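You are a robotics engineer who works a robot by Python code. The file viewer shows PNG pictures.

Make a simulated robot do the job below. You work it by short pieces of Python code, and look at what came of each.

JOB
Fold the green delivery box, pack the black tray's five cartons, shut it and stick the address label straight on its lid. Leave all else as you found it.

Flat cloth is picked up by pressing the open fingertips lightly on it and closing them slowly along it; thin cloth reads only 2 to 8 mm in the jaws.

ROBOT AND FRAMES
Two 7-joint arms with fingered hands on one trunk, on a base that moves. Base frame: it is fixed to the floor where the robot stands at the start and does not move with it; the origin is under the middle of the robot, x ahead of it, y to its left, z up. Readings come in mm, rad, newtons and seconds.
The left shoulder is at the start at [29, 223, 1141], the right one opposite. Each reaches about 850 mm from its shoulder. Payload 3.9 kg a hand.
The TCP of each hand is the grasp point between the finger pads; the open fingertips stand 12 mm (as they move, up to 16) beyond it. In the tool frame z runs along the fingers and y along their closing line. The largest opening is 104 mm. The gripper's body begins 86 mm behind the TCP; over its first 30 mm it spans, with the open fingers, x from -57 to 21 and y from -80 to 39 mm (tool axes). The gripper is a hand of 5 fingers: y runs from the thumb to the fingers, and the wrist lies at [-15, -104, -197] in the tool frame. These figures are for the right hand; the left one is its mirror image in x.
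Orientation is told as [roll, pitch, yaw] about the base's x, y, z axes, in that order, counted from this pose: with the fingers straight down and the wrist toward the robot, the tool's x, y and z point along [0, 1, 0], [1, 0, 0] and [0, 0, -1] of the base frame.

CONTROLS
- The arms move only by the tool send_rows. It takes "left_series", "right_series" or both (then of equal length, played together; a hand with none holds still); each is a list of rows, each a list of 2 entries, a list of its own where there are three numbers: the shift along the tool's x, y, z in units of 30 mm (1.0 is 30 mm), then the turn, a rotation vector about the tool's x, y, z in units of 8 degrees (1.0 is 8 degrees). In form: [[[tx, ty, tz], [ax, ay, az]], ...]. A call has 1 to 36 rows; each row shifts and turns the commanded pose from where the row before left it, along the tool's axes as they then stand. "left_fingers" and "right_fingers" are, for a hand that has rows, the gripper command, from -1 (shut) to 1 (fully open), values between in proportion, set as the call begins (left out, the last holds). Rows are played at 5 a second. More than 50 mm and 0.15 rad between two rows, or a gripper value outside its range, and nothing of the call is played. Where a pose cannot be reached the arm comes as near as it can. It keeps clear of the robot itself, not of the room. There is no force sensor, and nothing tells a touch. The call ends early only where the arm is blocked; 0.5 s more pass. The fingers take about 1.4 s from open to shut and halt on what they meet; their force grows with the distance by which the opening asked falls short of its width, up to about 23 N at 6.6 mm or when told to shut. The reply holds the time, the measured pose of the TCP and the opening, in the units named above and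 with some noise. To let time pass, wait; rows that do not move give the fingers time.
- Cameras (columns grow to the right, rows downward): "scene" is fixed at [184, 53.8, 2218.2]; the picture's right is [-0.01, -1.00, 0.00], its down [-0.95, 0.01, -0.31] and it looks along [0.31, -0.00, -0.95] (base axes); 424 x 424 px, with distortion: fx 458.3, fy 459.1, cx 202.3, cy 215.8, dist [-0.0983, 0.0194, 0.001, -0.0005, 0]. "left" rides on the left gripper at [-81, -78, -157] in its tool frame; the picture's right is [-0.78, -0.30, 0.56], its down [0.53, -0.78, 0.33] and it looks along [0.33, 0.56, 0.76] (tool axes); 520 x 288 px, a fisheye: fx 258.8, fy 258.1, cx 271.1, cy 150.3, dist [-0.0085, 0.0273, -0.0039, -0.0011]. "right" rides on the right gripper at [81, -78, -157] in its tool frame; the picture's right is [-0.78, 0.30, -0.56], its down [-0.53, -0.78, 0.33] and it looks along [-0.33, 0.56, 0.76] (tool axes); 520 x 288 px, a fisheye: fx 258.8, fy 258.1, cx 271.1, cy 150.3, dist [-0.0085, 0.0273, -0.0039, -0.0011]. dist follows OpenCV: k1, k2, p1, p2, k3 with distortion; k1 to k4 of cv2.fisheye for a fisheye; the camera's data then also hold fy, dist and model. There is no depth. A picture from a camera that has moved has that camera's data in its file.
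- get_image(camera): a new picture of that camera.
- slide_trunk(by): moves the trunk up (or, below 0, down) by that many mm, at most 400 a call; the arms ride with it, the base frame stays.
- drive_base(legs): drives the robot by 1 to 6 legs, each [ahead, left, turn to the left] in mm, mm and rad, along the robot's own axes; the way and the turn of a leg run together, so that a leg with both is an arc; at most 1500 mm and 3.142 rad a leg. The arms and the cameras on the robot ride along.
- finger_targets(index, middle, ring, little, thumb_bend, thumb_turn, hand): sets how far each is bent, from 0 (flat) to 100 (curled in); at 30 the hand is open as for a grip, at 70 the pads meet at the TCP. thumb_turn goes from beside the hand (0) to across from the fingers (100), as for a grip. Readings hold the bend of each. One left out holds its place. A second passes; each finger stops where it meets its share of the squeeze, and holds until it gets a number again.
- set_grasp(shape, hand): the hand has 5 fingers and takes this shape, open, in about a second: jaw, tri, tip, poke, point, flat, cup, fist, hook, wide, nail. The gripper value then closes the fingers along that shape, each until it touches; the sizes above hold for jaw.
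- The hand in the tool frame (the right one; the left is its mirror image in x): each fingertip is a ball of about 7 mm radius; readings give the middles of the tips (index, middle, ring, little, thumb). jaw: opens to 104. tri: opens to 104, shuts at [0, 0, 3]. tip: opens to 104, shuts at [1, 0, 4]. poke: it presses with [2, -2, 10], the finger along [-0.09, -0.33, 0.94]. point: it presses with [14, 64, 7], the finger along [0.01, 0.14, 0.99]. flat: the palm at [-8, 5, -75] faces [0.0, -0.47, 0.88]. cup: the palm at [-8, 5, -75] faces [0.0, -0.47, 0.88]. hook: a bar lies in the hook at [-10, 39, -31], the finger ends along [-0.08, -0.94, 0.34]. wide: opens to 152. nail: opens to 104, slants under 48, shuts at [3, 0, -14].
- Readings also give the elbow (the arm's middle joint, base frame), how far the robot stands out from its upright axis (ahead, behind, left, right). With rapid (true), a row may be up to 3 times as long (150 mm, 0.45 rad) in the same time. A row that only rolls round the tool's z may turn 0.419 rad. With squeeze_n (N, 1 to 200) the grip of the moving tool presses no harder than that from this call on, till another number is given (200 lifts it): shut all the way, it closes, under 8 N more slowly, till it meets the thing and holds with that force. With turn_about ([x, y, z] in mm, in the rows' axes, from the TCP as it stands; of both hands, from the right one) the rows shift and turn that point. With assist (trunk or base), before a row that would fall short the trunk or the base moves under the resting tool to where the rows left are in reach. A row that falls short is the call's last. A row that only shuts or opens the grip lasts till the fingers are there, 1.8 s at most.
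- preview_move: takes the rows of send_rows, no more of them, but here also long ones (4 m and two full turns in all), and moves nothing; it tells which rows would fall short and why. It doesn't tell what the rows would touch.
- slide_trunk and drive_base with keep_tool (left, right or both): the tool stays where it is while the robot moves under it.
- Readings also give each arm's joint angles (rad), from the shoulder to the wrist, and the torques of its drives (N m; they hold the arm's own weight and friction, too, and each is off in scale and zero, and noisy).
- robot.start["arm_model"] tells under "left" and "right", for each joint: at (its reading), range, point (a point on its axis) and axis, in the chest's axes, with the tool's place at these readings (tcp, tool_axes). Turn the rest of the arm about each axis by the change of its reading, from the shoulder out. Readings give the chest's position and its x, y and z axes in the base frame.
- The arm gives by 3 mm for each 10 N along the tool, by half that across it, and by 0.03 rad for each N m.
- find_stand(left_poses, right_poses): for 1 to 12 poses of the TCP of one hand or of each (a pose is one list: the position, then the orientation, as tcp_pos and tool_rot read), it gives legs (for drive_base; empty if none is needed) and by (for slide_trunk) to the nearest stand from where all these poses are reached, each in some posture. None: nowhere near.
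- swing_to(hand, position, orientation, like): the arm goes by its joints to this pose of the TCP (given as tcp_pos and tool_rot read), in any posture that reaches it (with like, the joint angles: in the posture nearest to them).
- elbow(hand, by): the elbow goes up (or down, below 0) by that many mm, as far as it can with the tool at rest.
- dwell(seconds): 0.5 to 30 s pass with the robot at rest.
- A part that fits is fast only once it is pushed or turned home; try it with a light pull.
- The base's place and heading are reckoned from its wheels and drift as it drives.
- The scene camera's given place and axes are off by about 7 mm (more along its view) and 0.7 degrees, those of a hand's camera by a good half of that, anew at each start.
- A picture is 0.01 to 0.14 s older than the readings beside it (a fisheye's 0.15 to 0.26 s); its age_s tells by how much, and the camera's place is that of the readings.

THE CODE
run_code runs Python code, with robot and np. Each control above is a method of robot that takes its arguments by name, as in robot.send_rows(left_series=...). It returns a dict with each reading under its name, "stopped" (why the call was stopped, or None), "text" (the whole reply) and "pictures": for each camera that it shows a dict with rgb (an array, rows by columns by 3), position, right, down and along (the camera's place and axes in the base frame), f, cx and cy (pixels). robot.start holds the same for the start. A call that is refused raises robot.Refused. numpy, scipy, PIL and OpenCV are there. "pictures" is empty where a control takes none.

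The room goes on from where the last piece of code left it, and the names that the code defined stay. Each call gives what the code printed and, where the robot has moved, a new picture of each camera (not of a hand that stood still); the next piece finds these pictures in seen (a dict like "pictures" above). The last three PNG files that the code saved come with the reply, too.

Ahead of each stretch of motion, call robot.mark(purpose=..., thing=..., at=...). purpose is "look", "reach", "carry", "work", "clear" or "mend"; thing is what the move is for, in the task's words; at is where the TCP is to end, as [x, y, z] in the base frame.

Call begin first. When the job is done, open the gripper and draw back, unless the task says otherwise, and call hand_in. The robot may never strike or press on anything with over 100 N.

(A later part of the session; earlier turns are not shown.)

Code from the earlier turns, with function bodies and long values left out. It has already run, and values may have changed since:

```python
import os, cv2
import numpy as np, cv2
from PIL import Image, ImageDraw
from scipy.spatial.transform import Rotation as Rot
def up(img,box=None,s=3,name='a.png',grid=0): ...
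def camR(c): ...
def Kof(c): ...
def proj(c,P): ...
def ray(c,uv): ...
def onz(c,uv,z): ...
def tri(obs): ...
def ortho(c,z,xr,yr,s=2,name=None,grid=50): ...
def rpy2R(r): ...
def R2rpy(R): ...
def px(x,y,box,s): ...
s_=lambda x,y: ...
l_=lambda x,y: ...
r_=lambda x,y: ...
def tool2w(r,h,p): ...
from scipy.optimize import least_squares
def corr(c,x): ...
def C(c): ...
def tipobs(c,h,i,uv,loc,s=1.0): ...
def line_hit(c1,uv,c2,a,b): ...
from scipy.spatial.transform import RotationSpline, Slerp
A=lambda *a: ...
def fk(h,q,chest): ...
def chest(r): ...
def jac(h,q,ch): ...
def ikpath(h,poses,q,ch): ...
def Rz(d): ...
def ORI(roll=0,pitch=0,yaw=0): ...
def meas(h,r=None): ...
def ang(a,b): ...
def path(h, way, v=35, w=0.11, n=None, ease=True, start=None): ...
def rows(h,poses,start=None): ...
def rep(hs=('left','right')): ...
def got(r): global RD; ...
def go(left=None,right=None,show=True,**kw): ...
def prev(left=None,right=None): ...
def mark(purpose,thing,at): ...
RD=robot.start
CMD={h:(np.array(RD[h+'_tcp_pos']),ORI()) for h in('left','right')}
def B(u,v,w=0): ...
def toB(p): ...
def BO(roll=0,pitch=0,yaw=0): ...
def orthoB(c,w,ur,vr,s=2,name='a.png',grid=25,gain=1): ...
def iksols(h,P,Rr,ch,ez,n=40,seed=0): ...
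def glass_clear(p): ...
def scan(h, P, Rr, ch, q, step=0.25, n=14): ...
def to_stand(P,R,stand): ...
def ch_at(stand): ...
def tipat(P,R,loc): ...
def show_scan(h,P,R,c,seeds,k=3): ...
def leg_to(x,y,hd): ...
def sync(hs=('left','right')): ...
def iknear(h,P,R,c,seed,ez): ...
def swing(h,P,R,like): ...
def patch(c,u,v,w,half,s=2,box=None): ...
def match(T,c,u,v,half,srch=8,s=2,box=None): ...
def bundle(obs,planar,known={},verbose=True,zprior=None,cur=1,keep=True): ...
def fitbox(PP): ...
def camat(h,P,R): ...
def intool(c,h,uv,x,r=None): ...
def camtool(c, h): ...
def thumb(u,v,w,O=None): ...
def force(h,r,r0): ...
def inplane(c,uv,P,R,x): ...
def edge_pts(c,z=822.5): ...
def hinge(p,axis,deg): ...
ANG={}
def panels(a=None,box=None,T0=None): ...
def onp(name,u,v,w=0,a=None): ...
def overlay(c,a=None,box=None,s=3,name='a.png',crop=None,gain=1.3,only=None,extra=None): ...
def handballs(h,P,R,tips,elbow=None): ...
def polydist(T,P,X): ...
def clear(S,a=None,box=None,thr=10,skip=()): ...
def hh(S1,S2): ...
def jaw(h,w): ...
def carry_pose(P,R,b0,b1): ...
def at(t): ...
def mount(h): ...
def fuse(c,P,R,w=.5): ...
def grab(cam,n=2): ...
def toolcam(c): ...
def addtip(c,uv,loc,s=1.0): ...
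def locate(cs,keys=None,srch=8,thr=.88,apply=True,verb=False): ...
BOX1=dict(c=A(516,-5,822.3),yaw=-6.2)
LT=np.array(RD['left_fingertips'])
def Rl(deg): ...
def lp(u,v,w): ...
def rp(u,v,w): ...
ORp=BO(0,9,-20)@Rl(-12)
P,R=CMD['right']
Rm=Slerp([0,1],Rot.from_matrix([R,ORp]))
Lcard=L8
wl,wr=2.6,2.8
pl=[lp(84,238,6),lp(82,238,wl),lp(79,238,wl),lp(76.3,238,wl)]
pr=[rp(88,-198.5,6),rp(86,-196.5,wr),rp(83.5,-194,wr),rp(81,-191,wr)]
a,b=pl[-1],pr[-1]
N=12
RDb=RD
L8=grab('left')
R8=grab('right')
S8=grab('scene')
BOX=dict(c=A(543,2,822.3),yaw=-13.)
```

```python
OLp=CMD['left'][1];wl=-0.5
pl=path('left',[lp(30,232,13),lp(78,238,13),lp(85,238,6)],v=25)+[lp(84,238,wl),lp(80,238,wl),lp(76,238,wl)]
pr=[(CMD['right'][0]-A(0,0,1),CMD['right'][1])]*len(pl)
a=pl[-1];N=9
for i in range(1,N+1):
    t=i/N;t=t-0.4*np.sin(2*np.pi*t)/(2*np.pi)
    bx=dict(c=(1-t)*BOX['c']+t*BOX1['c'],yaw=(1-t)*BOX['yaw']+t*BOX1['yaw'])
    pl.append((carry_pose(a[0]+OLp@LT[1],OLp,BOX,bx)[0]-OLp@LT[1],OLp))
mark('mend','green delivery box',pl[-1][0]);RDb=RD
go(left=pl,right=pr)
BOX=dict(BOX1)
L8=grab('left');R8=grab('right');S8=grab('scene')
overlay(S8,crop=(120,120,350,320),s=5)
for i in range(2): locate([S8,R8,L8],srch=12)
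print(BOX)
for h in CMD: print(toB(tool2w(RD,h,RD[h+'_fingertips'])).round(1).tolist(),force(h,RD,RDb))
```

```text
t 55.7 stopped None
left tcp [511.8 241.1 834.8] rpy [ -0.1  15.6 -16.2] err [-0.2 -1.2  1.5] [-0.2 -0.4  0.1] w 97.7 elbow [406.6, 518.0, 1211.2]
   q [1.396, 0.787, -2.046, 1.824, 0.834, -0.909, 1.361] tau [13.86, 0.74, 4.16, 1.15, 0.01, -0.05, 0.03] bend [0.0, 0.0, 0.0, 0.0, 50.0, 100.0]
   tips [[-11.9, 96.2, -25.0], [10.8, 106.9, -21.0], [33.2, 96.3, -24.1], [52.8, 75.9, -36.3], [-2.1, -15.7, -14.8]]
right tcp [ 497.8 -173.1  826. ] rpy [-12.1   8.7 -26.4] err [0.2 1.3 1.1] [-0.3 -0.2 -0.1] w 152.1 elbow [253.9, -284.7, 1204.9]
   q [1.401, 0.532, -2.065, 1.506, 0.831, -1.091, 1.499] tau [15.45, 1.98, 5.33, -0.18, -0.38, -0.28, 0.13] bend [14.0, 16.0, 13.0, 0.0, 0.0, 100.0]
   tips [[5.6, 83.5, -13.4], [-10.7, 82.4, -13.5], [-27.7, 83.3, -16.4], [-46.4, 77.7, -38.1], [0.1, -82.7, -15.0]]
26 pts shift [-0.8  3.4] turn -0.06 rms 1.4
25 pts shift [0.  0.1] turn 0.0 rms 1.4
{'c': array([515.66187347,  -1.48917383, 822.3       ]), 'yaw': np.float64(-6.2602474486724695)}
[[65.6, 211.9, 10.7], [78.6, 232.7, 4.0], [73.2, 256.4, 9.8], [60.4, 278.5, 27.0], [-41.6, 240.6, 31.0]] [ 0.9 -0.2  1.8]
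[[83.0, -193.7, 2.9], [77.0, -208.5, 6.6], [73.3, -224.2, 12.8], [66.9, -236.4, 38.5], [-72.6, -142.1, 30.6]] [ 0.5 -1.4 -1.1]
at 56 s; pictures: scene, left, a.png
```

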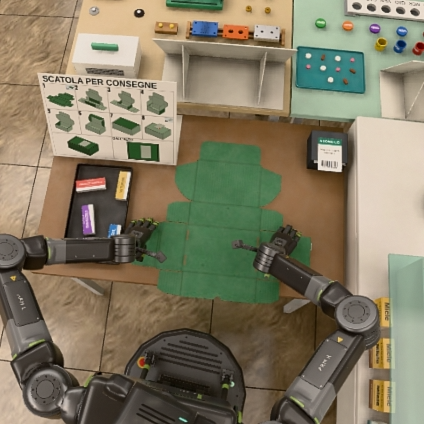

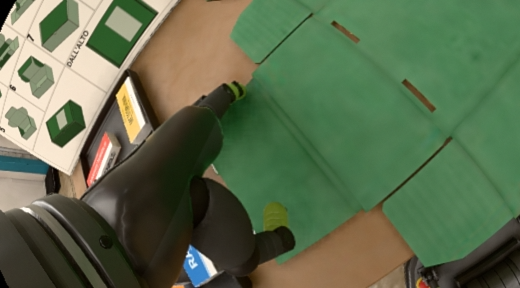

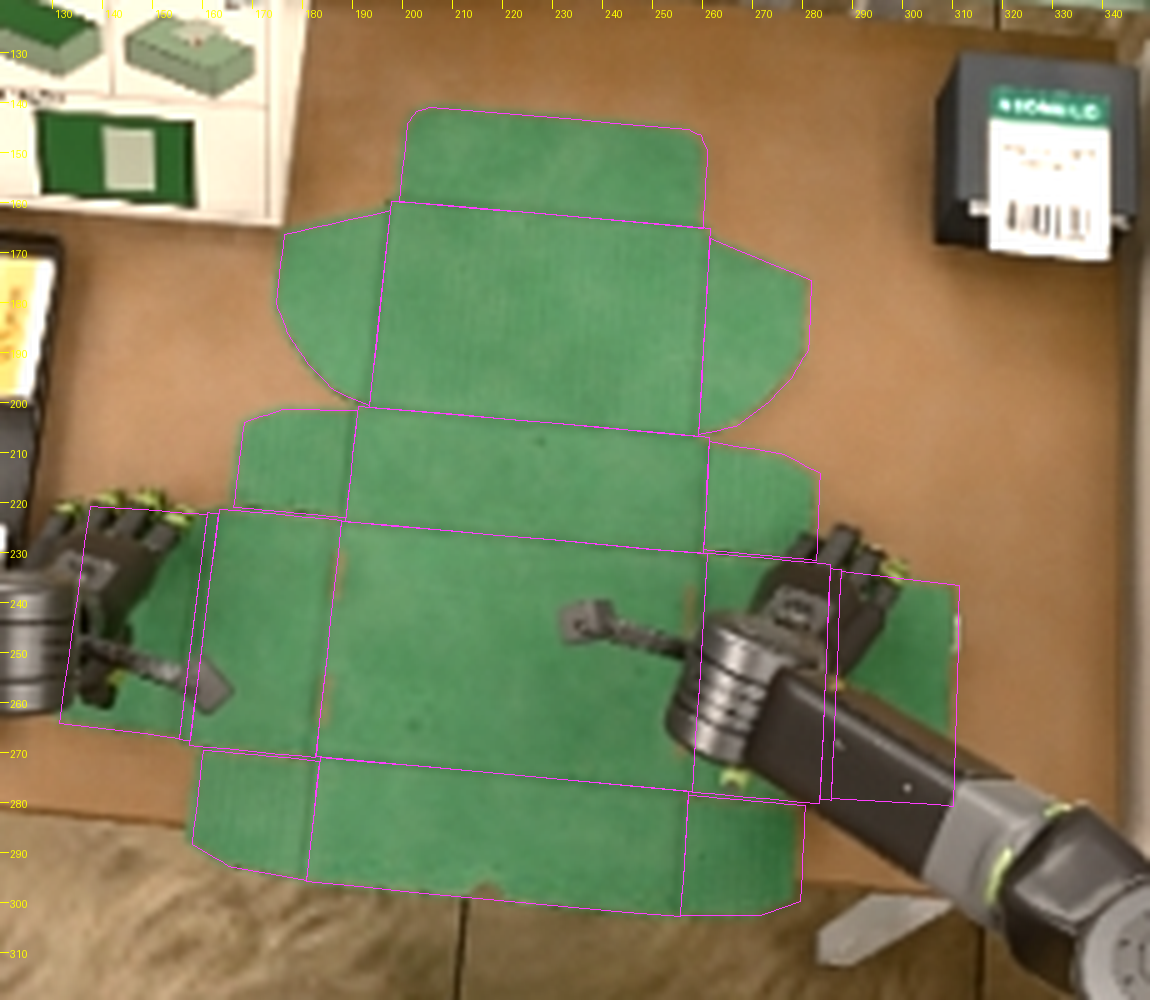

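```python
TH=A(-2.2,-15.6,-14.9);LT[4]=TH
ORh=BO(0,-0.8,57)
P,R=CMD['right'];Rm=Slerp([0,1],Rot.from_matrix([R,ORh]))
pr=path('right',[(P+A(3,-2,18),Rm(.04).as_matrix()),(B(90,-70,40),Rm(.75).as_matrix()),(B(114,-25,20),ORh)],w=.135)+[(B(114,-25,12),ORh),(B(114,-25,6.5),ORh)]
OL=BO(0,-20,-10);P,R=CMD['left']
pl=path('left',[(P+A(3,0,22),R),thumb(-130,150,50,BO(0,-8,-12)),thumb(-176,95,12),thumb(-175,90,-13)],n=len(pr)-1)+[thumb(-160,90,-13),thumb(-147,90,-13),thumb(-141,90,-13)]
def tiltpose(t,r=217.5,v=90):
    a=np.radians(t);return thumb(76.5-r*np.cos(a)-9*np.sin(a),v,-.8+r*np.sin(a)-9*np.cos(a),BO(0,-20+t*.2,-10))
def sim(pl=None,pr=None,TL=None,TR=None,angs=None,step=2,thr=6,skip=()):
    c4=chest(RD);n=max(len(pl or []),len(pr or []))
    pl=list(pl or [CMD['left']]);pr=list(pr or [CMD['right']]);pl+=[pl[-1]]*(n-len(pl));pr+=[pr[-1]]*(n-len(pr))
    ii=sorted(set(range(0,n,step))|{n-1})
    ol=ikpath('left',[pl[i] for i in ii],RD['left_joint angles'],c4);orr=ikpath('right',[pr[i] for i in ii],RD['right_joint angles'],c4)
    for j,i in enumerate(ii):
        g=lambda T,h:(np.array(RD[h+'_fingertips']) if T is None else (T[min(i,len(T)-1)] if isinstance(T,list) else T))
        SL=handballs('left',*pl[i],g(TL,'left'),ol[j][2]);SR=handballs('right',*pr[i],g(TR,'right'),orr[j][2]);a=angs[min(i,len(angs)-1)] if isinstance(angs,list) else angs
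        print(i,hh(SL,SR),'gl',round(glass_clear(orr[j][2])),'ik',round(ol[j][1]),round(orr[j][1]),'| L',clear(SL,a,thr=thr,skip=skip),'| R',clear(SR,a,thr=thr,skip=skip))
sim(pl,pr,LT,jaw('right',60))
ts=[3,7,12,18,24,30,36,42,47,51,55,60]
sim([tiltpose(t) for t in ts],[pr[-1]],LT,jaw('right',60),[dict(tilt=t,back=t) for t in ts],skip=('back','lid'),thr=12)
prev(left=pl+[tiltpose(t) for t in ts],right=pr)
```

```text
0 cam-cam:185 gl 153 ik 0 0 | L  | R outR/indexT:3
2 cam-cam:183 gl 154 ik 0 0 | L  | R 
4 cam-cam:172 gl 161 ik 0 0 | L  | R 
6 cam-cam:182 gl 171 ik 0 0 | L  | R 
8 index2-cam:163 gl 167 ik 0 0 | L  | R 
10 indexT-cam:154 gl 174 ik 0 0 | L  | R 
12 indexT-cam:157 gl 207 ik 0 0 | L  | R 
14 indexT-cam:151 gl 214 ik 0 0 | L front/thumbT:5 | R back/indexT:-4 back/middleT:-4 back/thumbT:-4 back/ringT:0 lid/ringT:0 back/thumb2:2 back/middle2:4 lid/middleT:4 back/index2:5
16 indexT-cam:145 gl 214 ik 0 0 | L front/thumb2:3 front/thumbT:4 front/thumb1:5 | R back/indexT:-4 back/middleT:-4 back/thumbT:-4 back/ringT:0 lid/ringT:0 back/thumb2:2 back/middle2:4 lid/middleT:4 back/index2:5
0 indexT-cam:135 gl 217 ik 0 0 | L front/thumb2:0 front/thumbT:1 front/thumb1:4 | R base/thumbT:9 base/thumb2:10
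2 indexT-cam:114 gl 218 ik 0 0 | L front/thumb2:1 front/thumbT:1 front/thumb1:6 | R base/thumbT:9 base/thumb2:10
4 indexT-cam:91 gl 218 ik 0 0 | L front/thumbT:1 front/thumb2:2 front/thumb1:8 | R base/thumbT:9 base/thumb2:10
6 indexT-cam:80 gl 218 ik 0 0 | L front/thumbT:1 front/thumb2:3 front/thumb1:11 | R base/thumbT:9 base/thumb2:10
8 indexT-cam:84 gl 218 ik 0 0 | L front/thumbT:1 front/thumb2:4 | R base/thumbT:9 base/thumb2:10
10 index2-cam:95 gl 218 ik 0 0 | L front/thumbT:1 front/thumb2:4 | R base/thumbT:9 front/cam:9 base/thumb2:10
11 index2-cam:104 gl 218 ik 0 0 | L front/thumbT:1 front/thumb2:5 | R front/cam:-6 earFR/fore:-3 base/cam:7 front/fore:7 base/thumbT:9 base/thumb2:10
29 rows: every row is in reach
left fingertips at the last pose, as now bent (base frame): [[588.0, 52.0, 1031.0], [606.0, 71.0, 1029.0], [602.0, 95.0, 1030.0], [586.0, 121.0, 1039.0], [486.0, 92.0, 1006.0]]
right fingertips at the last pose, as now bent (base frame): [[674.0, 29.0, 844.0], [687.0, 19.0, 844.0], [700.0, 8.0, 847.0], [711.0, -8.0, 868.0], [574.0, -103.0, 843.0]]
at 56 s; pictures: scene
```

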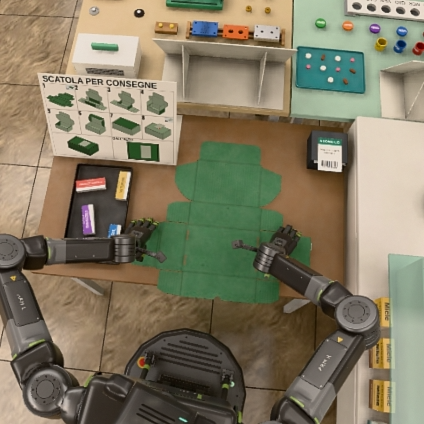

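```python
mark('reach','green delivery box',pr[-1][0])
go(left=pl[:2],right=pr[:2],show=False)
go(left=pl[2:],right=pr[2:],right_fingers=-0.21)
RDh=RD
for h in CMD: print(toB(tool2w(RD,h,RD[h+'_fingertips'])).round(1).tolist())
L8=grab('left');R8=grab('right');locate([L8,R8],apply=False)
overlay(L8,crop=(150,60,450,288),s=4)
```

```text
t 61.0 stopped None
left tcp [405.5  99.5 801.2] rpy [  0.  -19.8 -16. ] err [ 0.6 -0.4  0.6] [0.  0.2 0.2] w 97.7 elbow [390.9, 395.3, 1079.2]
   q [0.97, 0.349, -2.112, 1.915, -0.211, -1.593, 2.054] tau [12.56, -0.86, 4.41, 3.44, -0.97, -0.39, -0.09] bend [0.0, 0.0, 0.0, 0.0, 50.0, 100.0]
   tips [[-11.9, 96.2, -25.0], [10.9, 105.6, -19.9], [33.2, 96.3, -24.1], [52.8, 75.9, -36.3], [-2.1, -15.7, -14.8]]
right tcp [627.9 -38.2 835.5] rpy [ 0.2 -0.2 50.6] err [1.6 0.6 6.7] [-0.3  0.5 -0.1] w 62.5 elbow [295.0, -183.5, 1142.3]
   q [1.189, 0.197, -1.614, 0.67, 1.979, -0.731, -0.948] tau [13.32, 0.73, 2.4, -0.23, -0.15, 0.31, -0.03] bend [47.0, 47.0, 47.0, 47.0, 45.0, 99.0]
   tips [[5.9, 37.1, 4.1], [-11.7, 36.8, 3.7], [-27.3, 38.3, 0.4], [-42.2, 39.6, -11.6], [0.0, -39.6, 3.5]]
[[-41.7, 62.7, 35.0], [-27.4, 83.4, 33.4], [-33.7, 107.1, 34.2], [-53.3, 130.4, 38.8], [-140.4, 89.7, -12.5]]
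[[130.9, 10.1, 9.3], [145.5, 0.2, 9.6], [159.4, -7.1, 12.9], [172.6, -14.2, 24.8], [94.0, -57.4, 9.5]]
5 pts shift [-0.2 -1.5] turn 0.61 rms 1.8
at 61 s; pictures: scene, right, left, a.png
```

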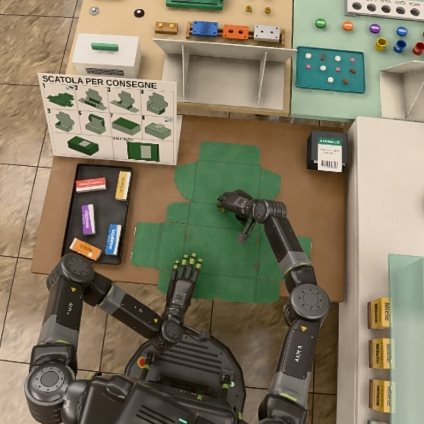

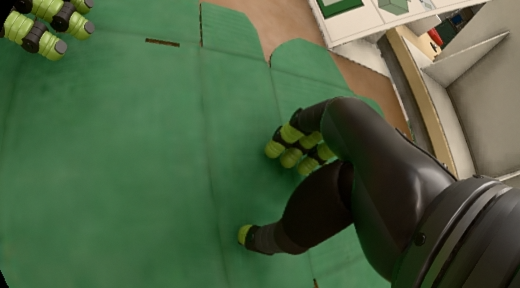

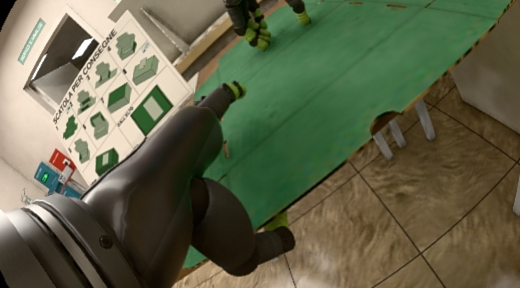

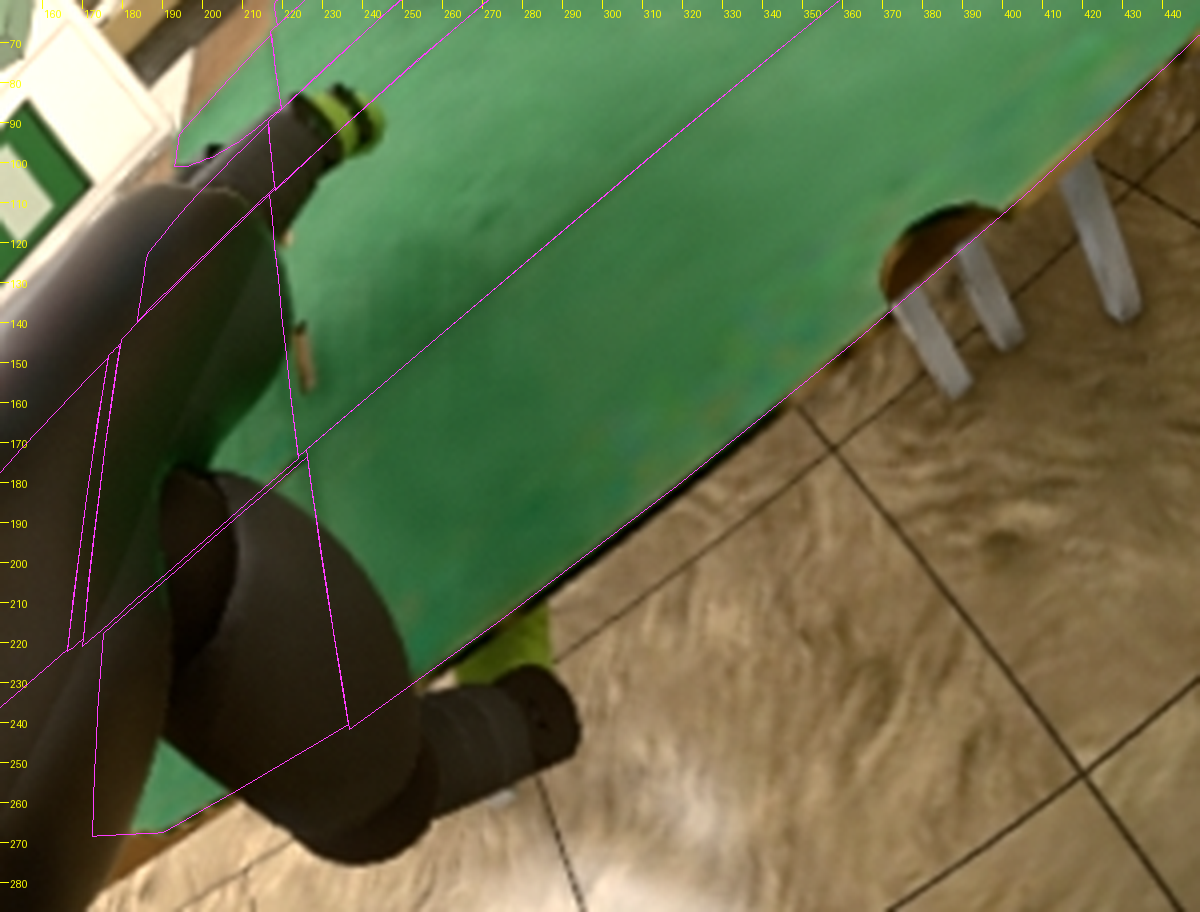

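```python
mark('work','green delivery box',tiltpose(56)[0])
pl=[tiltpose(t) for t in (1,3,7,12,18,24,30,36,41,44)]
go(left=pl)
L8=grab('left');R8=grab('right');S8=grab('scene')
print(force('left',RD,RDh))
a=dict(tilt=44,back=44)
overlay(L8,a,s=2.5);overlay(R8,a,s=2.5,name='b.png');overlay(S8,a,crop=(120,120,350,320),s=5,name='c.png')
```

```text
t 63.5 stopped None
left tcp [457.6  95.6 953.3] rpy [ -0.1 -11.1 -16.2] err [-0.3  1.2 -1.2] [-0.   0.1  0. ] w 98.3 elbow [435.3, 427.8, 1182.6]
   q [1.306, 0.489, -1.806, 2.183, 0.339, -1.574, 1.777] tau [15.49, 0.08, 6.52, 1.45, -1.24, -0.17, -0.12] bend [0.0, 0.0, 0.0, 0.0, 50.0, 100.0]
   tips [[-11.9, 96.2, -25.0], [10.9, 105.6, -19.9], [33.2, 96.3, -24.1], [52.8, 75.9, -36.3], [-3.1, -16.1, -14.0]]
[ 5.2 -2.6 -1.4]
at 63 s; pictures: scene, right, left, a.png, b.png, c.png
```

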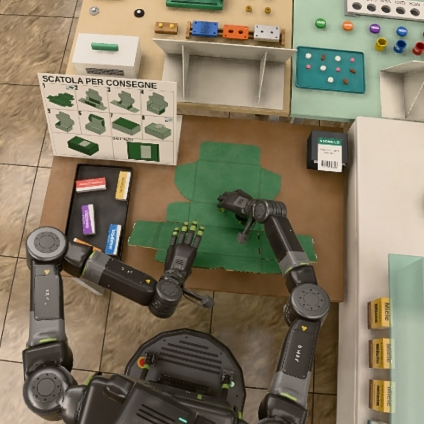

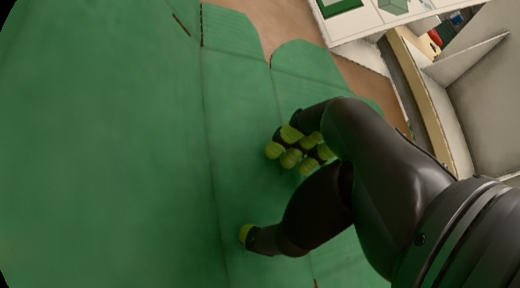

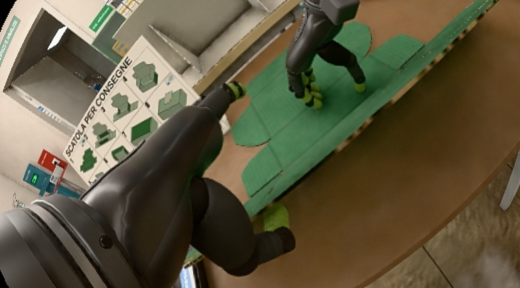

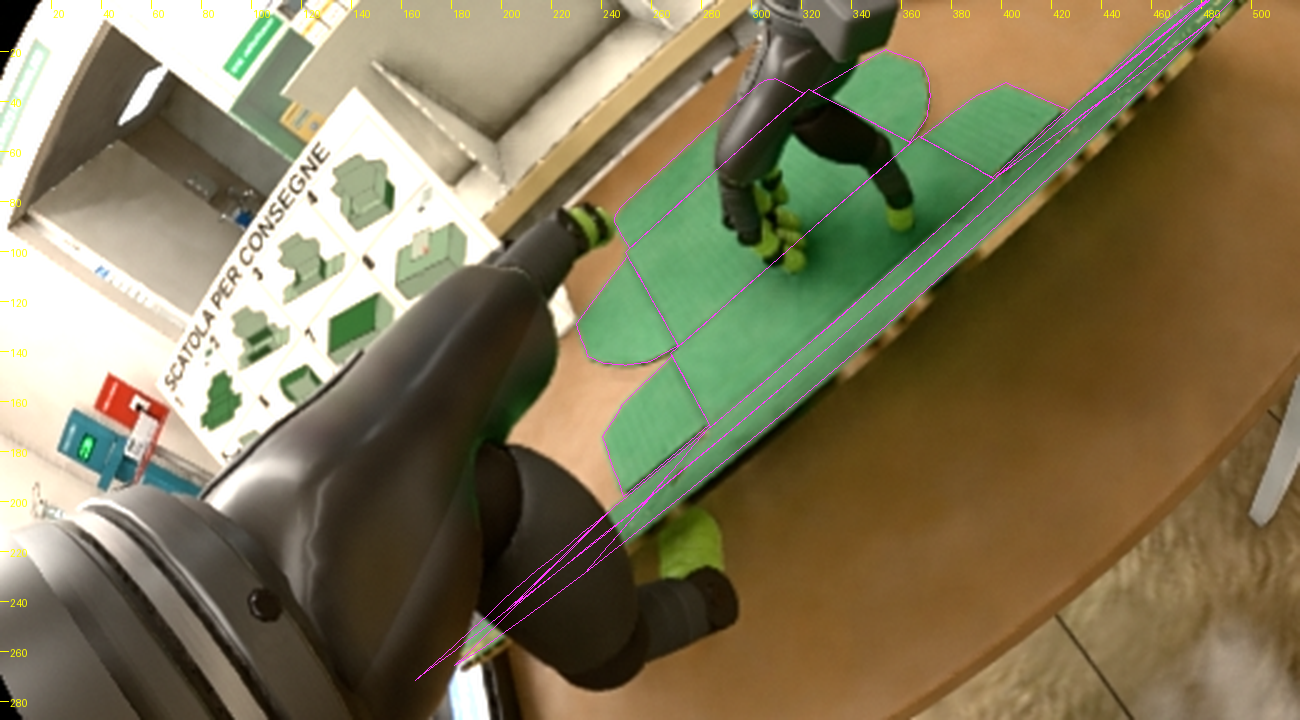

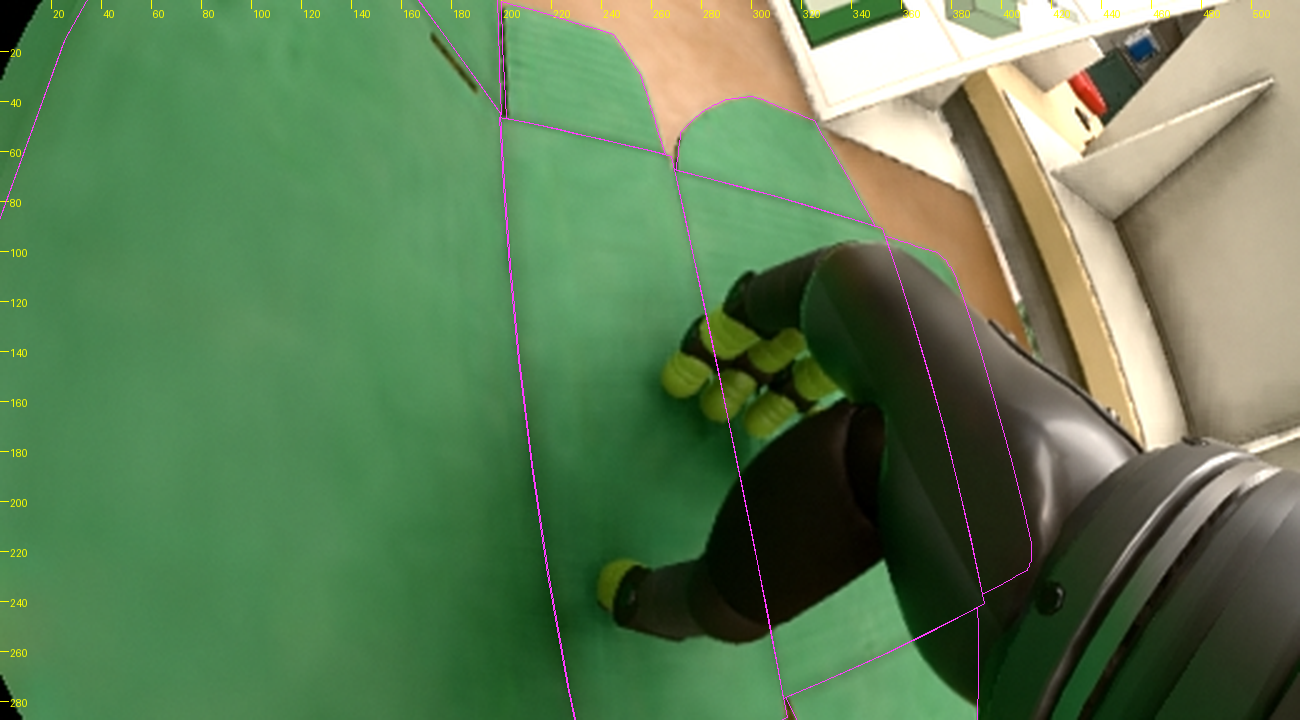

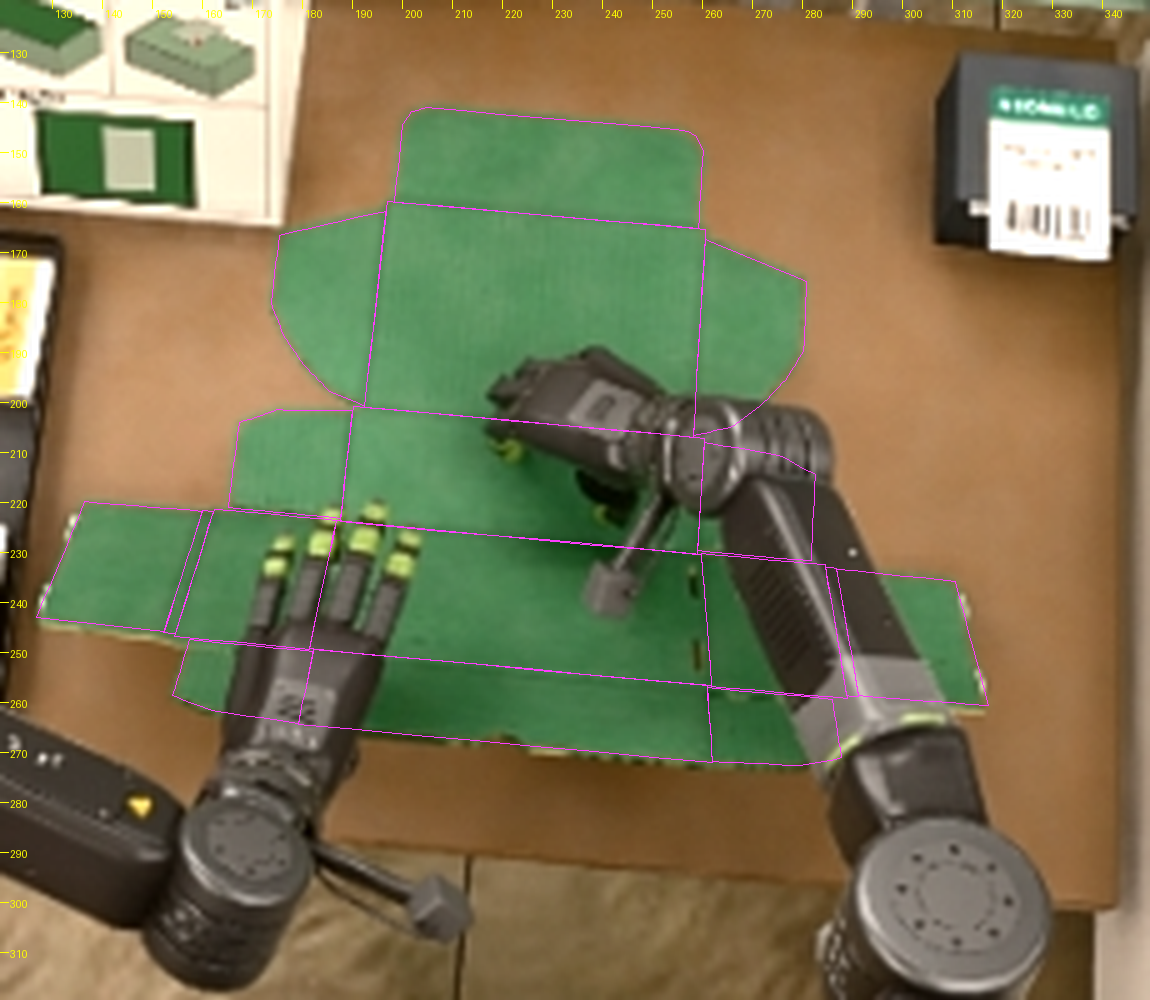

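```python
pl=[tiltpose(t) for t in (48,52,55,56.5,56.5)]+[tiltpose(t,r) for t,r in ((53,219),(48,224),(44,234),(42,246),(41,252))]
mark('work','green delivery box',pl[3][0])
go(left=pl)
L8=grab('left');R8=grab('right');S8=grab('scene')
a=dict(tilt=40,back=40)
overlay(L8,a,s=2.5);overlay(R8,a,s=2.5,name='b.png');overlay(S8,a,crop=(120,120,350,320),s=5,name='c.png')
```

```text
t 65.8 stopped None
left tcp [423.6  98.3 970.2] rpy [ -0.1 -11.7 -16.2] err [-1.2  0.3  1.6] [-0.   0.1  0. ] w 97.7 elbow [432.9, 416.2, 1176.2]
   q [1.302, 0.456, -1.805, 2.29, 0.335, -1.707, 1.826] tau [13.87, 0.23, 5.01, 2.25, -1.0, -0.38, 0.02] bend [0.0, 0.0, 0.0, 0.0, 50.0, 100.0]
   tips [[-11.9, 96.2, -25.0], [10.9, 105.6, -19.9], [33.2, 96.3, -24.1], [52.8, 75.9, -36.3], [-3.5, -15.7, -14.7]]
at 66 s; pictures: scene, left, a.png, b.png, c.png
```

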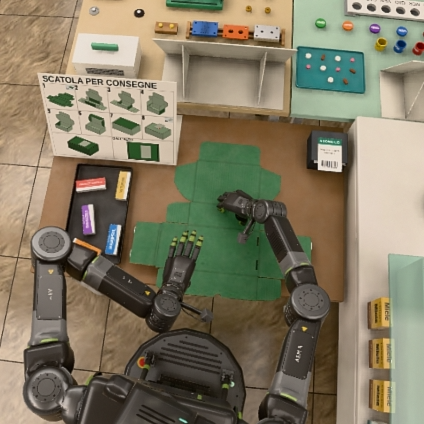

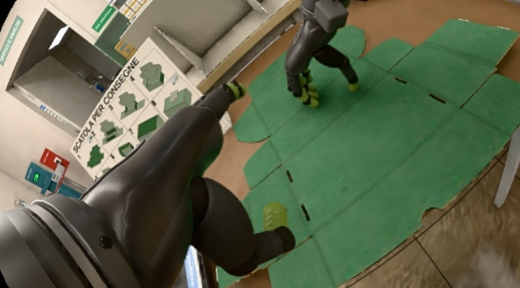

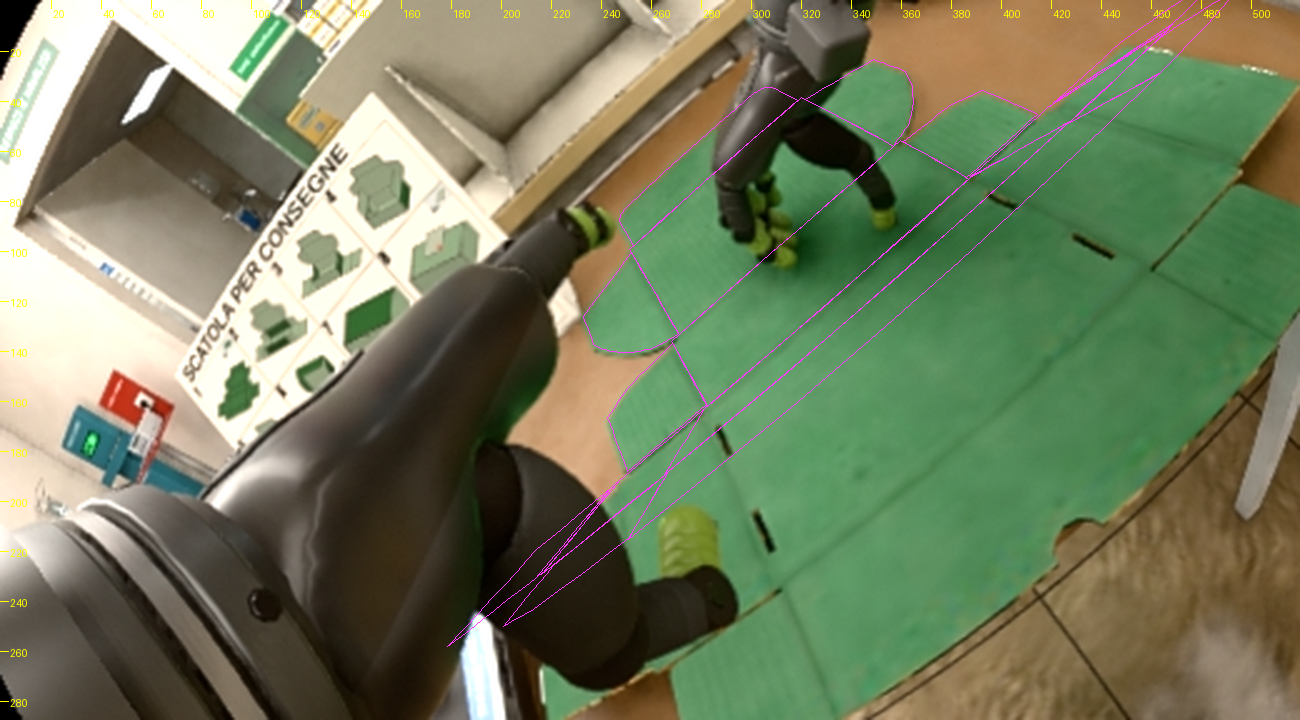

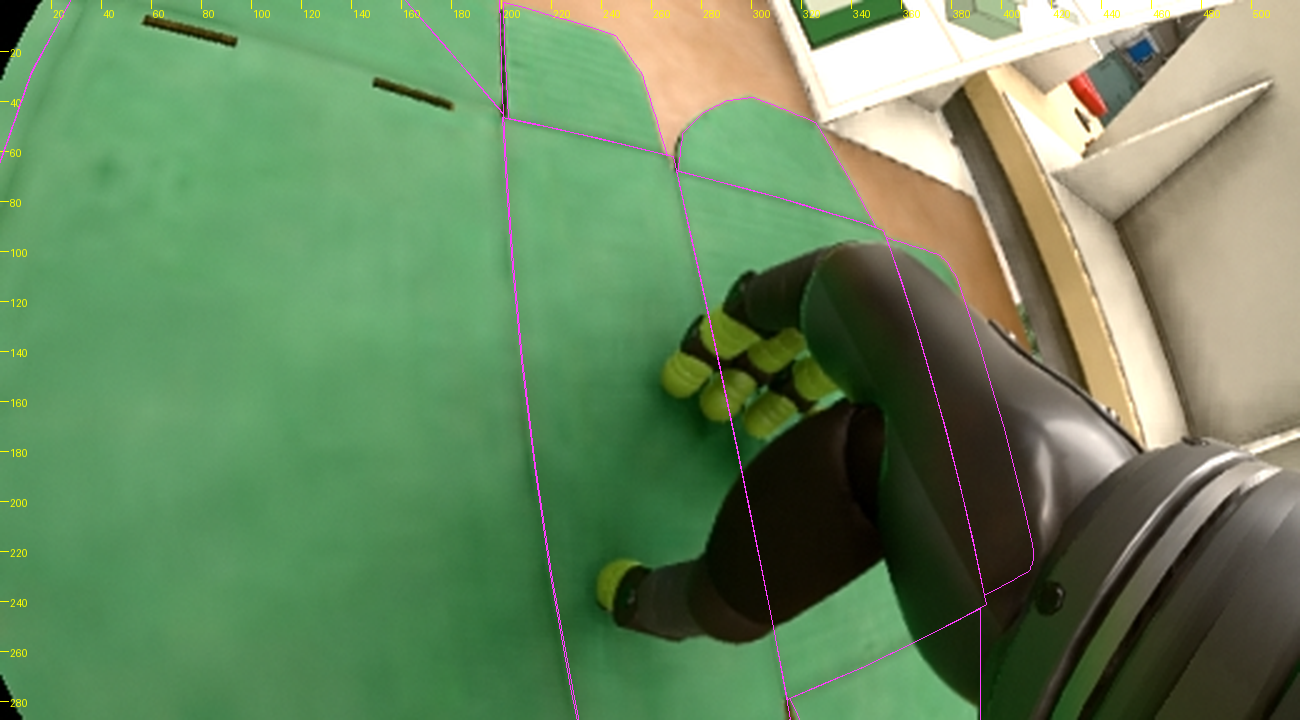

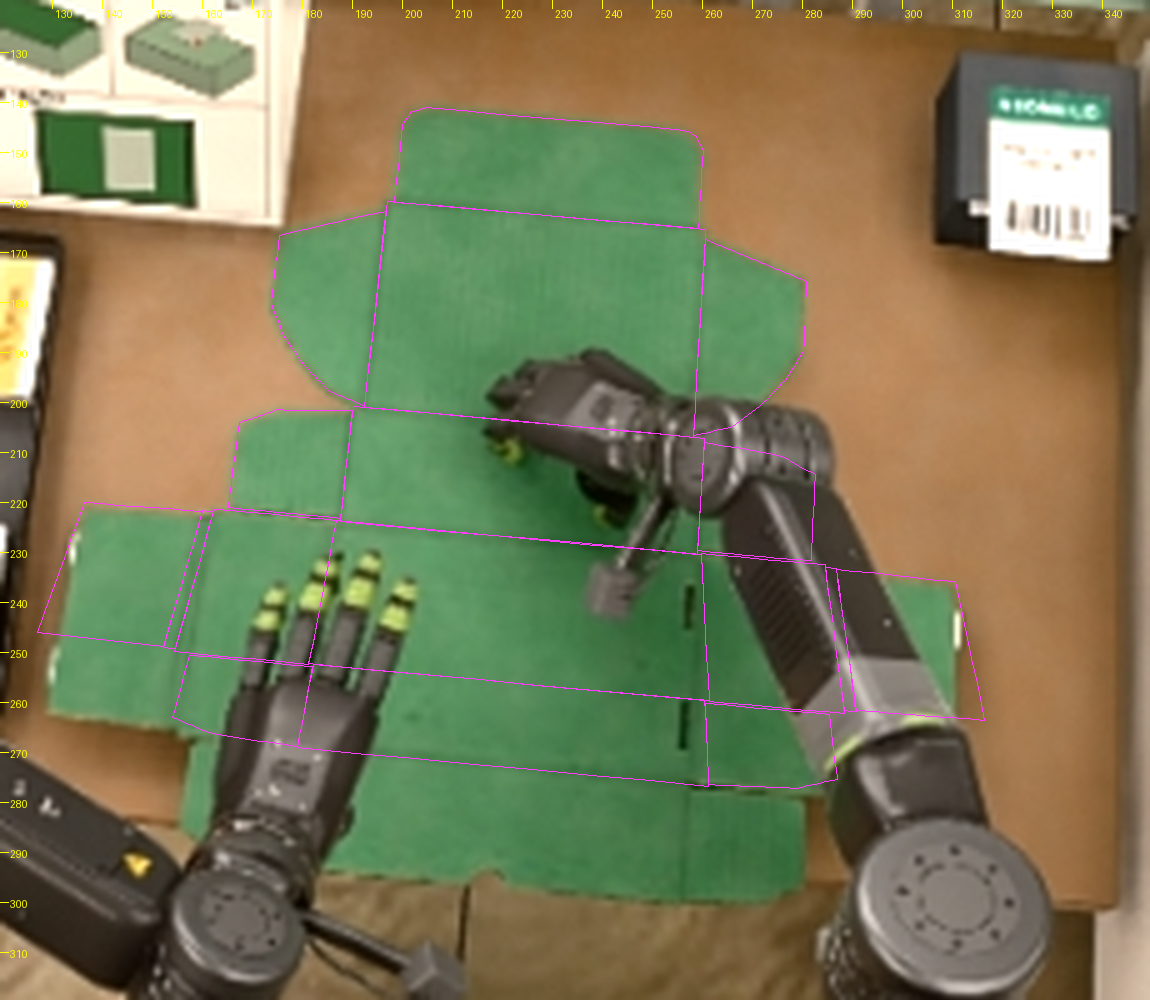

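```python
lib8=r'''
def fitang(picks,keys,a0=None,pose=False,tie=None,verb=True):
    a0={**ANG,**(a0 or {})}
    def mk(x):
        a={**a0,**dict(zip(keys,x))}
        for k,v in (tie or {}).items(): a[k]=a[v]
        bx=dict(c=B(x[-3],x[-2]),yaw=BOX['yaw']+x[-1]) if pose else BOX
        return a,bx
    def f(x):
        a,bx=mk(x);Pn=panels(a,bx)
        r=[proj(C(c),(Pn[n][0]@A(u,v,0,1))[:3])-uv for c,uv,n,u,v in picks]
        return np.r_[np.ravel(r),(x[:len(keys)]-[a0.get(k,0) for k in keys])*.005]
    r=least_squares(f,np.r_[[float(a0.get(k,0)) for k in keys],[0,0,0] if pose else []]);a,bx=mk(r.x)
    if verb: print({k:round(float(a[k]),1) for k in keys},r.x[len(keys):].round(1),'res',r.fun[:2*len(picks)].round(1))
    return a,bx
def silfit(cs,keys,a0=None,pose=False,tie=None,iters=6,srch=5,verb=True,only=None):
    # fit outline and creases to the green/non-green border
    a={**ANG,**(a0 or {})};bx=dict(BOX);MK=[]
    for c in cs:
        im=c['rgb'].astype(np.float32)+8;g=np.log(im[...,1]/im[...,0]);b=np.log(im[...,2]/im[...,0])
        MK.append(cv2.GaussianBlur((np.clip((g-.02)/.25,0,1)*np.clip((b+.45)/.2,0,1)).astype(np.float32),(0,0),.5))
    def pts(a,bx):
        Q=[];D=[]
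        for k,(T,P) in panels(a,bx).items():
            if only and k not in only: continue
            for p,q in zip(P,np.roll(P,-1,0)):
                n=max(1,int(np.linalg.norm(q-p)/7));L=p+((np.arange(n)+.5)/n)[:,None]*(q-p)
                Q.append((np.c_[L,np.full(n,-.8),np.ones(n)]@T.T)[:,:3]);D.append(np.tile(T[:3,:2]@((q-p)/np.linalg.norm(q-p)),(n,1)))
        return np.vstack(Q),np.vstack(D)
    for it in range(iters):
        Q,D=pts(a,bx);ob=[];rr=srch if it<iters-2 else 2.5
        for c,M in zip(cs,MK):
            cc=C(c);u=proj(cc,Q);t=proj(cc,Q+D)-u;t/=np.linalg.norm(t,axis=1)[:,None]+1e-9;nn=t[:,::-1]*[1,-1]
            ss=np.arange(-rr-2,rr+2.01,.5);X=(u[:,None]+ss[None,:,None]*nn[:,None]).astype(np.float32)
            ok=(X[...,0].min(1)>1)&(X[...,1].min(1)>1)&(X[...,0].max(1)<M.shape[1]-2)&(X[...,1].max(1)<M.shape[0]-2)
            V=cv2.remap(M,X[...,0],X[...,1],cv2.INTER_LINEAR);lum=cv2.remap(c['rgb'].astype(np.float32).max(2),X[...,0],X[...,1],cv2.INTER_LINEAR)
            G=np.abs(V[:,6:]-V[:,:-6]);j=G.argmax(1);ok&=(G.max(1)>.6)&(np.minimum(lum[np.arange(len(j)),j],lum[np.arange(len(j)),j+6])>55)
            W=np.maximum(G-.7*G.max(1)[:,None],0)*(np.abs(np.arange(G.shape[1])[None]-j[:,None])<4);s=(W*ss[3:-3]).sum(1)/(W.sum(1)+1e-9)
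            ob.append((cc,ok,(u+s[:,None]*nn)[ok],nn[ok]))
        def mk(x):
            a2={**a,**dict(zip(keys,x))}
            for k,v in (tie or {}).items(): a2[k]=a2[v]
            return a2,(dict(c=bx['c']+A(x[-3],x[-2],0),yaw=bx['yaw']+x[-1]) if pose else bx)
        x0=np.r_[[float(a.get(k,0)) for k in keys],[0,0,0] if pose else []]
        def f(x):
            Q,_=pts(*mk(x));return np.concatenate([((proj(cc,Q[ok])-tg)*nn).sum(1) for cc,ok,tg,nn in ob]+[(x-x0)*.05])
        r=least_squares(f,x0,loss='cauchy',f_scale=.7 if it>1 else 2);a,bx=mk(r.x)
    if verb:
        sd=np.sqrt(np.diag(np.linalg.pinv(r.jac.T@r.jac)))
        print({k:(round(float(a[k]),1),round(float(s),1)) for k,s in zip(keys,sd)},bx['c'].round(1),round(bx['yaw'],2),'n',[int(o[1].sum()) for o in ob],'med',np.median(np.abs(r.fun)).round(2))
    return a,bx
'''
open('lib8.py','w').write(lib8);exec(lib8)
a,bx=silfit([L8,S8],['tilt','front','outL','outR'],dict(tilt=9,back=9),tie={'back':'tilt'},srch=8)
overlay(L8,a,s=2.5);overlay(S8,a,crop=(120,120,350,320),s=5,name='c.png')
```

```text
{'tilt': (10.5, 0.3), 'front': (-4.6, 1.3), 'outL': (-1.0, 0.6), 'outR': (-0.5, 0.3)} [515.7  -1.5 822.3] -6.26 n [220, 269] med 0.5
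at 66 s; pictures: a.png, c.png
```

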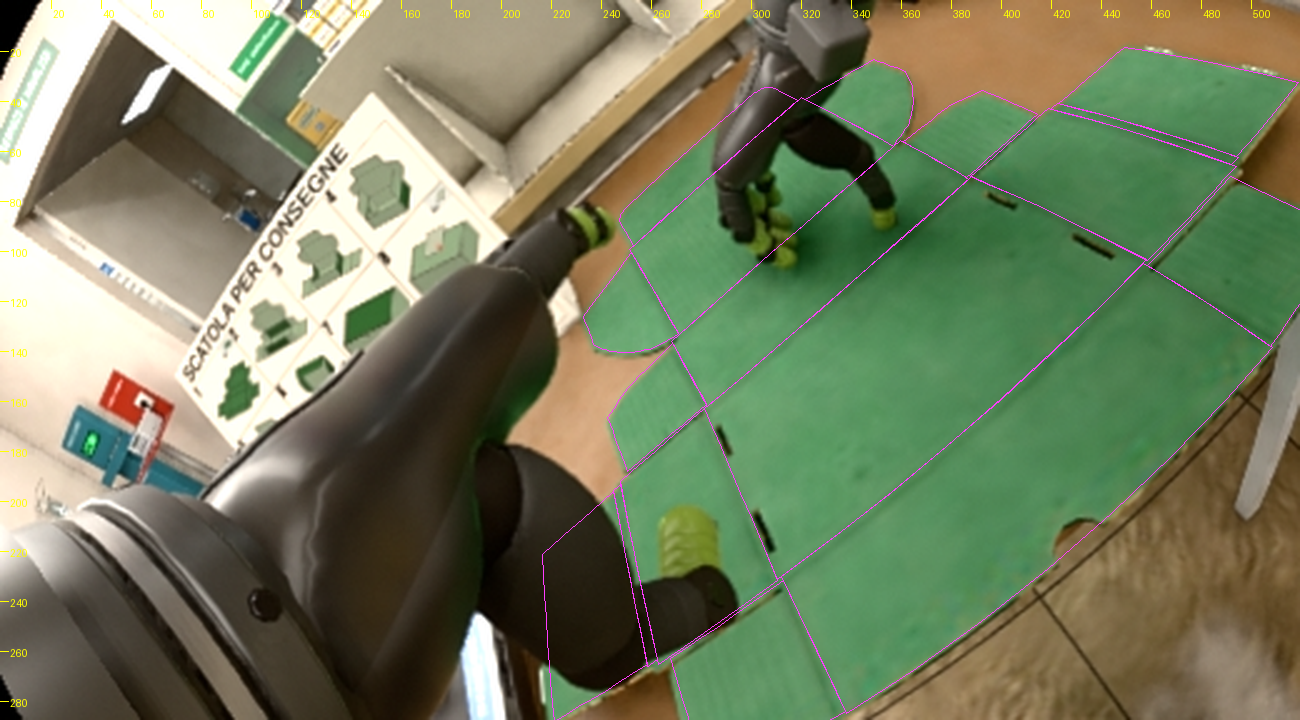

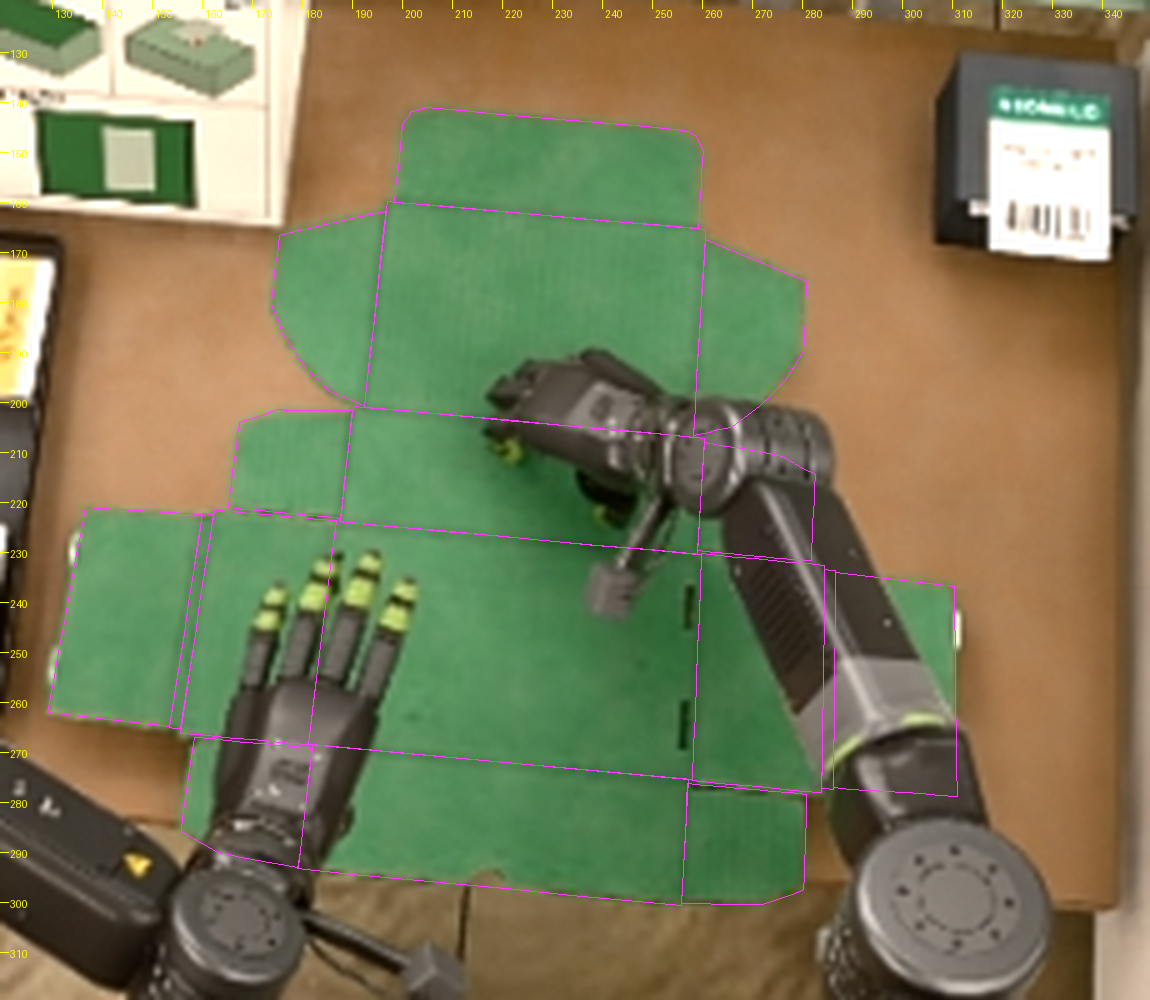

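```python
import glob
fs=sorted(glob.glob('pics/*'),key=os.path.getmtime);print(len(fs),fs[-24:])
print(Image.open(fs[-1]).info)
```

```text
460 ['pics/156_left.png', 'pics/109_right.json', 'pics/166_right.json', 'pics/067_right.json', 'pics/162_scene.png', 'pics/092_right.json', 'pics/139_scene.json', 'pics/133_right.png', 'pics/144_right.json', 'pics/026_left.png', 'pics/157_left.png', 'pics/185_scene.png', 'pics/166_right.png', 'pics/176_right.json', 'pics/001_scene.json', 'pics/119_left.json', 'pics/000_right.json', 'pics/203_left.png', 'pics/194_right.png', 'pics/126_right.png', 'pics/077_left.json', 'pics/201_right.json', 'pics/092_scene.json', 'pics/017_right.png']
{}
at 66 s; pictures: none, as the robot has not moved
```

```python
import json
fs=sorted(glob.glob('pics/*.png'));print(fs[-30:]);print(open(fs[-1][:-3]+'json').read())
def loadpic(f):
    j=json.load(open(f[:-3]+'json'));nm=f.split('_')[1][:-4]
    c={k:(np.array(v) if isinstance(v,list) else v) for k,v in j.items()};c['rgb']=np.array(Image.open(f).convert('RGB')).astype(float);c['name']=nm;return c
for f in fs[-24:]:
    try: print(f,loadpic(f)['position'])
    except Exception as e: print(f,e)
```

```text
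['pics/194_right.png', 'pics/194_scene.png', 'pics/196_left.png', 'pics/196_right.png', 'pics/196_scene.png', 'pics/199_left.png', 'pics/200_left.png', 'pics/201_right.png', 'pics/202_right.png', 'pics/203_left.png', 'pics/203_right.png', 'pics/203_scene.png', 'pics/205_left.png', 'pics/206_left.png', 'pics/207_right.png', 'pics/208_right.png', 'pics/209_scene.png', 'pics/210_scene.png', 'pics/211_left.png', 'pics/211_right.png', 'pics/211_scene.png', 'pics/213_left.png', 'pics/214_left.png', 'pics/215_right.png', 'pics/216_right.png', 'pics/217_scene.png', 'pics/218_scene.png', 'pics/219_left.png', 'pics/219_right.png', 'pics/219_scene.png']
{"position": [183.9, 53.8, 2218.2], "right": [-0.0109, -0.9999, 0.0], "down": [-0.9494, 0.0103, -0.314], "along": [0.314, -0.0034, -0.9494], "f": 458.3, "cx": 202.3, "cy": 215.8, "fy": 459.1, "dist": [-0.0983, 0.0194, 0.001, -0.0005, 0], "model": "radial", "age_s": 0.024}
pics/200_left.png [261.   55.7 923.7]
pics/201_right.png [517.  -48.4 991.1]
pics/202_right.png [517.  -48.4 991.1]
pics/203_left.png [261.   55.7 923.7]
pics/203_right.png [517.  -48.4 991.1]
pics/203_scene.png [ 183.9   53.8 2218.2]
pics/205_left.png [ 333.6   46.7 1094.2]
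pics/206_left.png [ 333.6   46.7 1094.2]
pics/207_right.png [515.9 -48.5 990.8]
pics/208_right.png [515.9 -48.5 990.8]
pics/209_scene.png [ 183.9   53.8 2218.2]
pics/210_scene.png [ 183.9   53.8 2218.2]
pics/211_left.png [ 333.6   46.7 1094.2]
pics/211_right.png [515.9 -48.5 990.8]
pics/211_scene.png [ 183.9   53.8 2218.2]
pics/213_left.png [ 297.8   51.4 1107.4]
pics/214_left.png [ 297.8   51.4 1107.4]
pics/215_right.png [515.8 -48.4 990.5]
pics/216_right.png [515.8 -48.4 990.5]
pics/217_scene.png [ 183.9   53.8 2218.2]
pics/218_scene.png [ 183.9   53.8 2218.2]
pics/219_left.png [ 297.8   51.4 1107.4]
pics/219_right.png [515.8 -48.4 990.5]
pics/219_scene.png [ 183.9   53.8 2218.2]
at 66 s; pictures: none, as the robot has not moved
```

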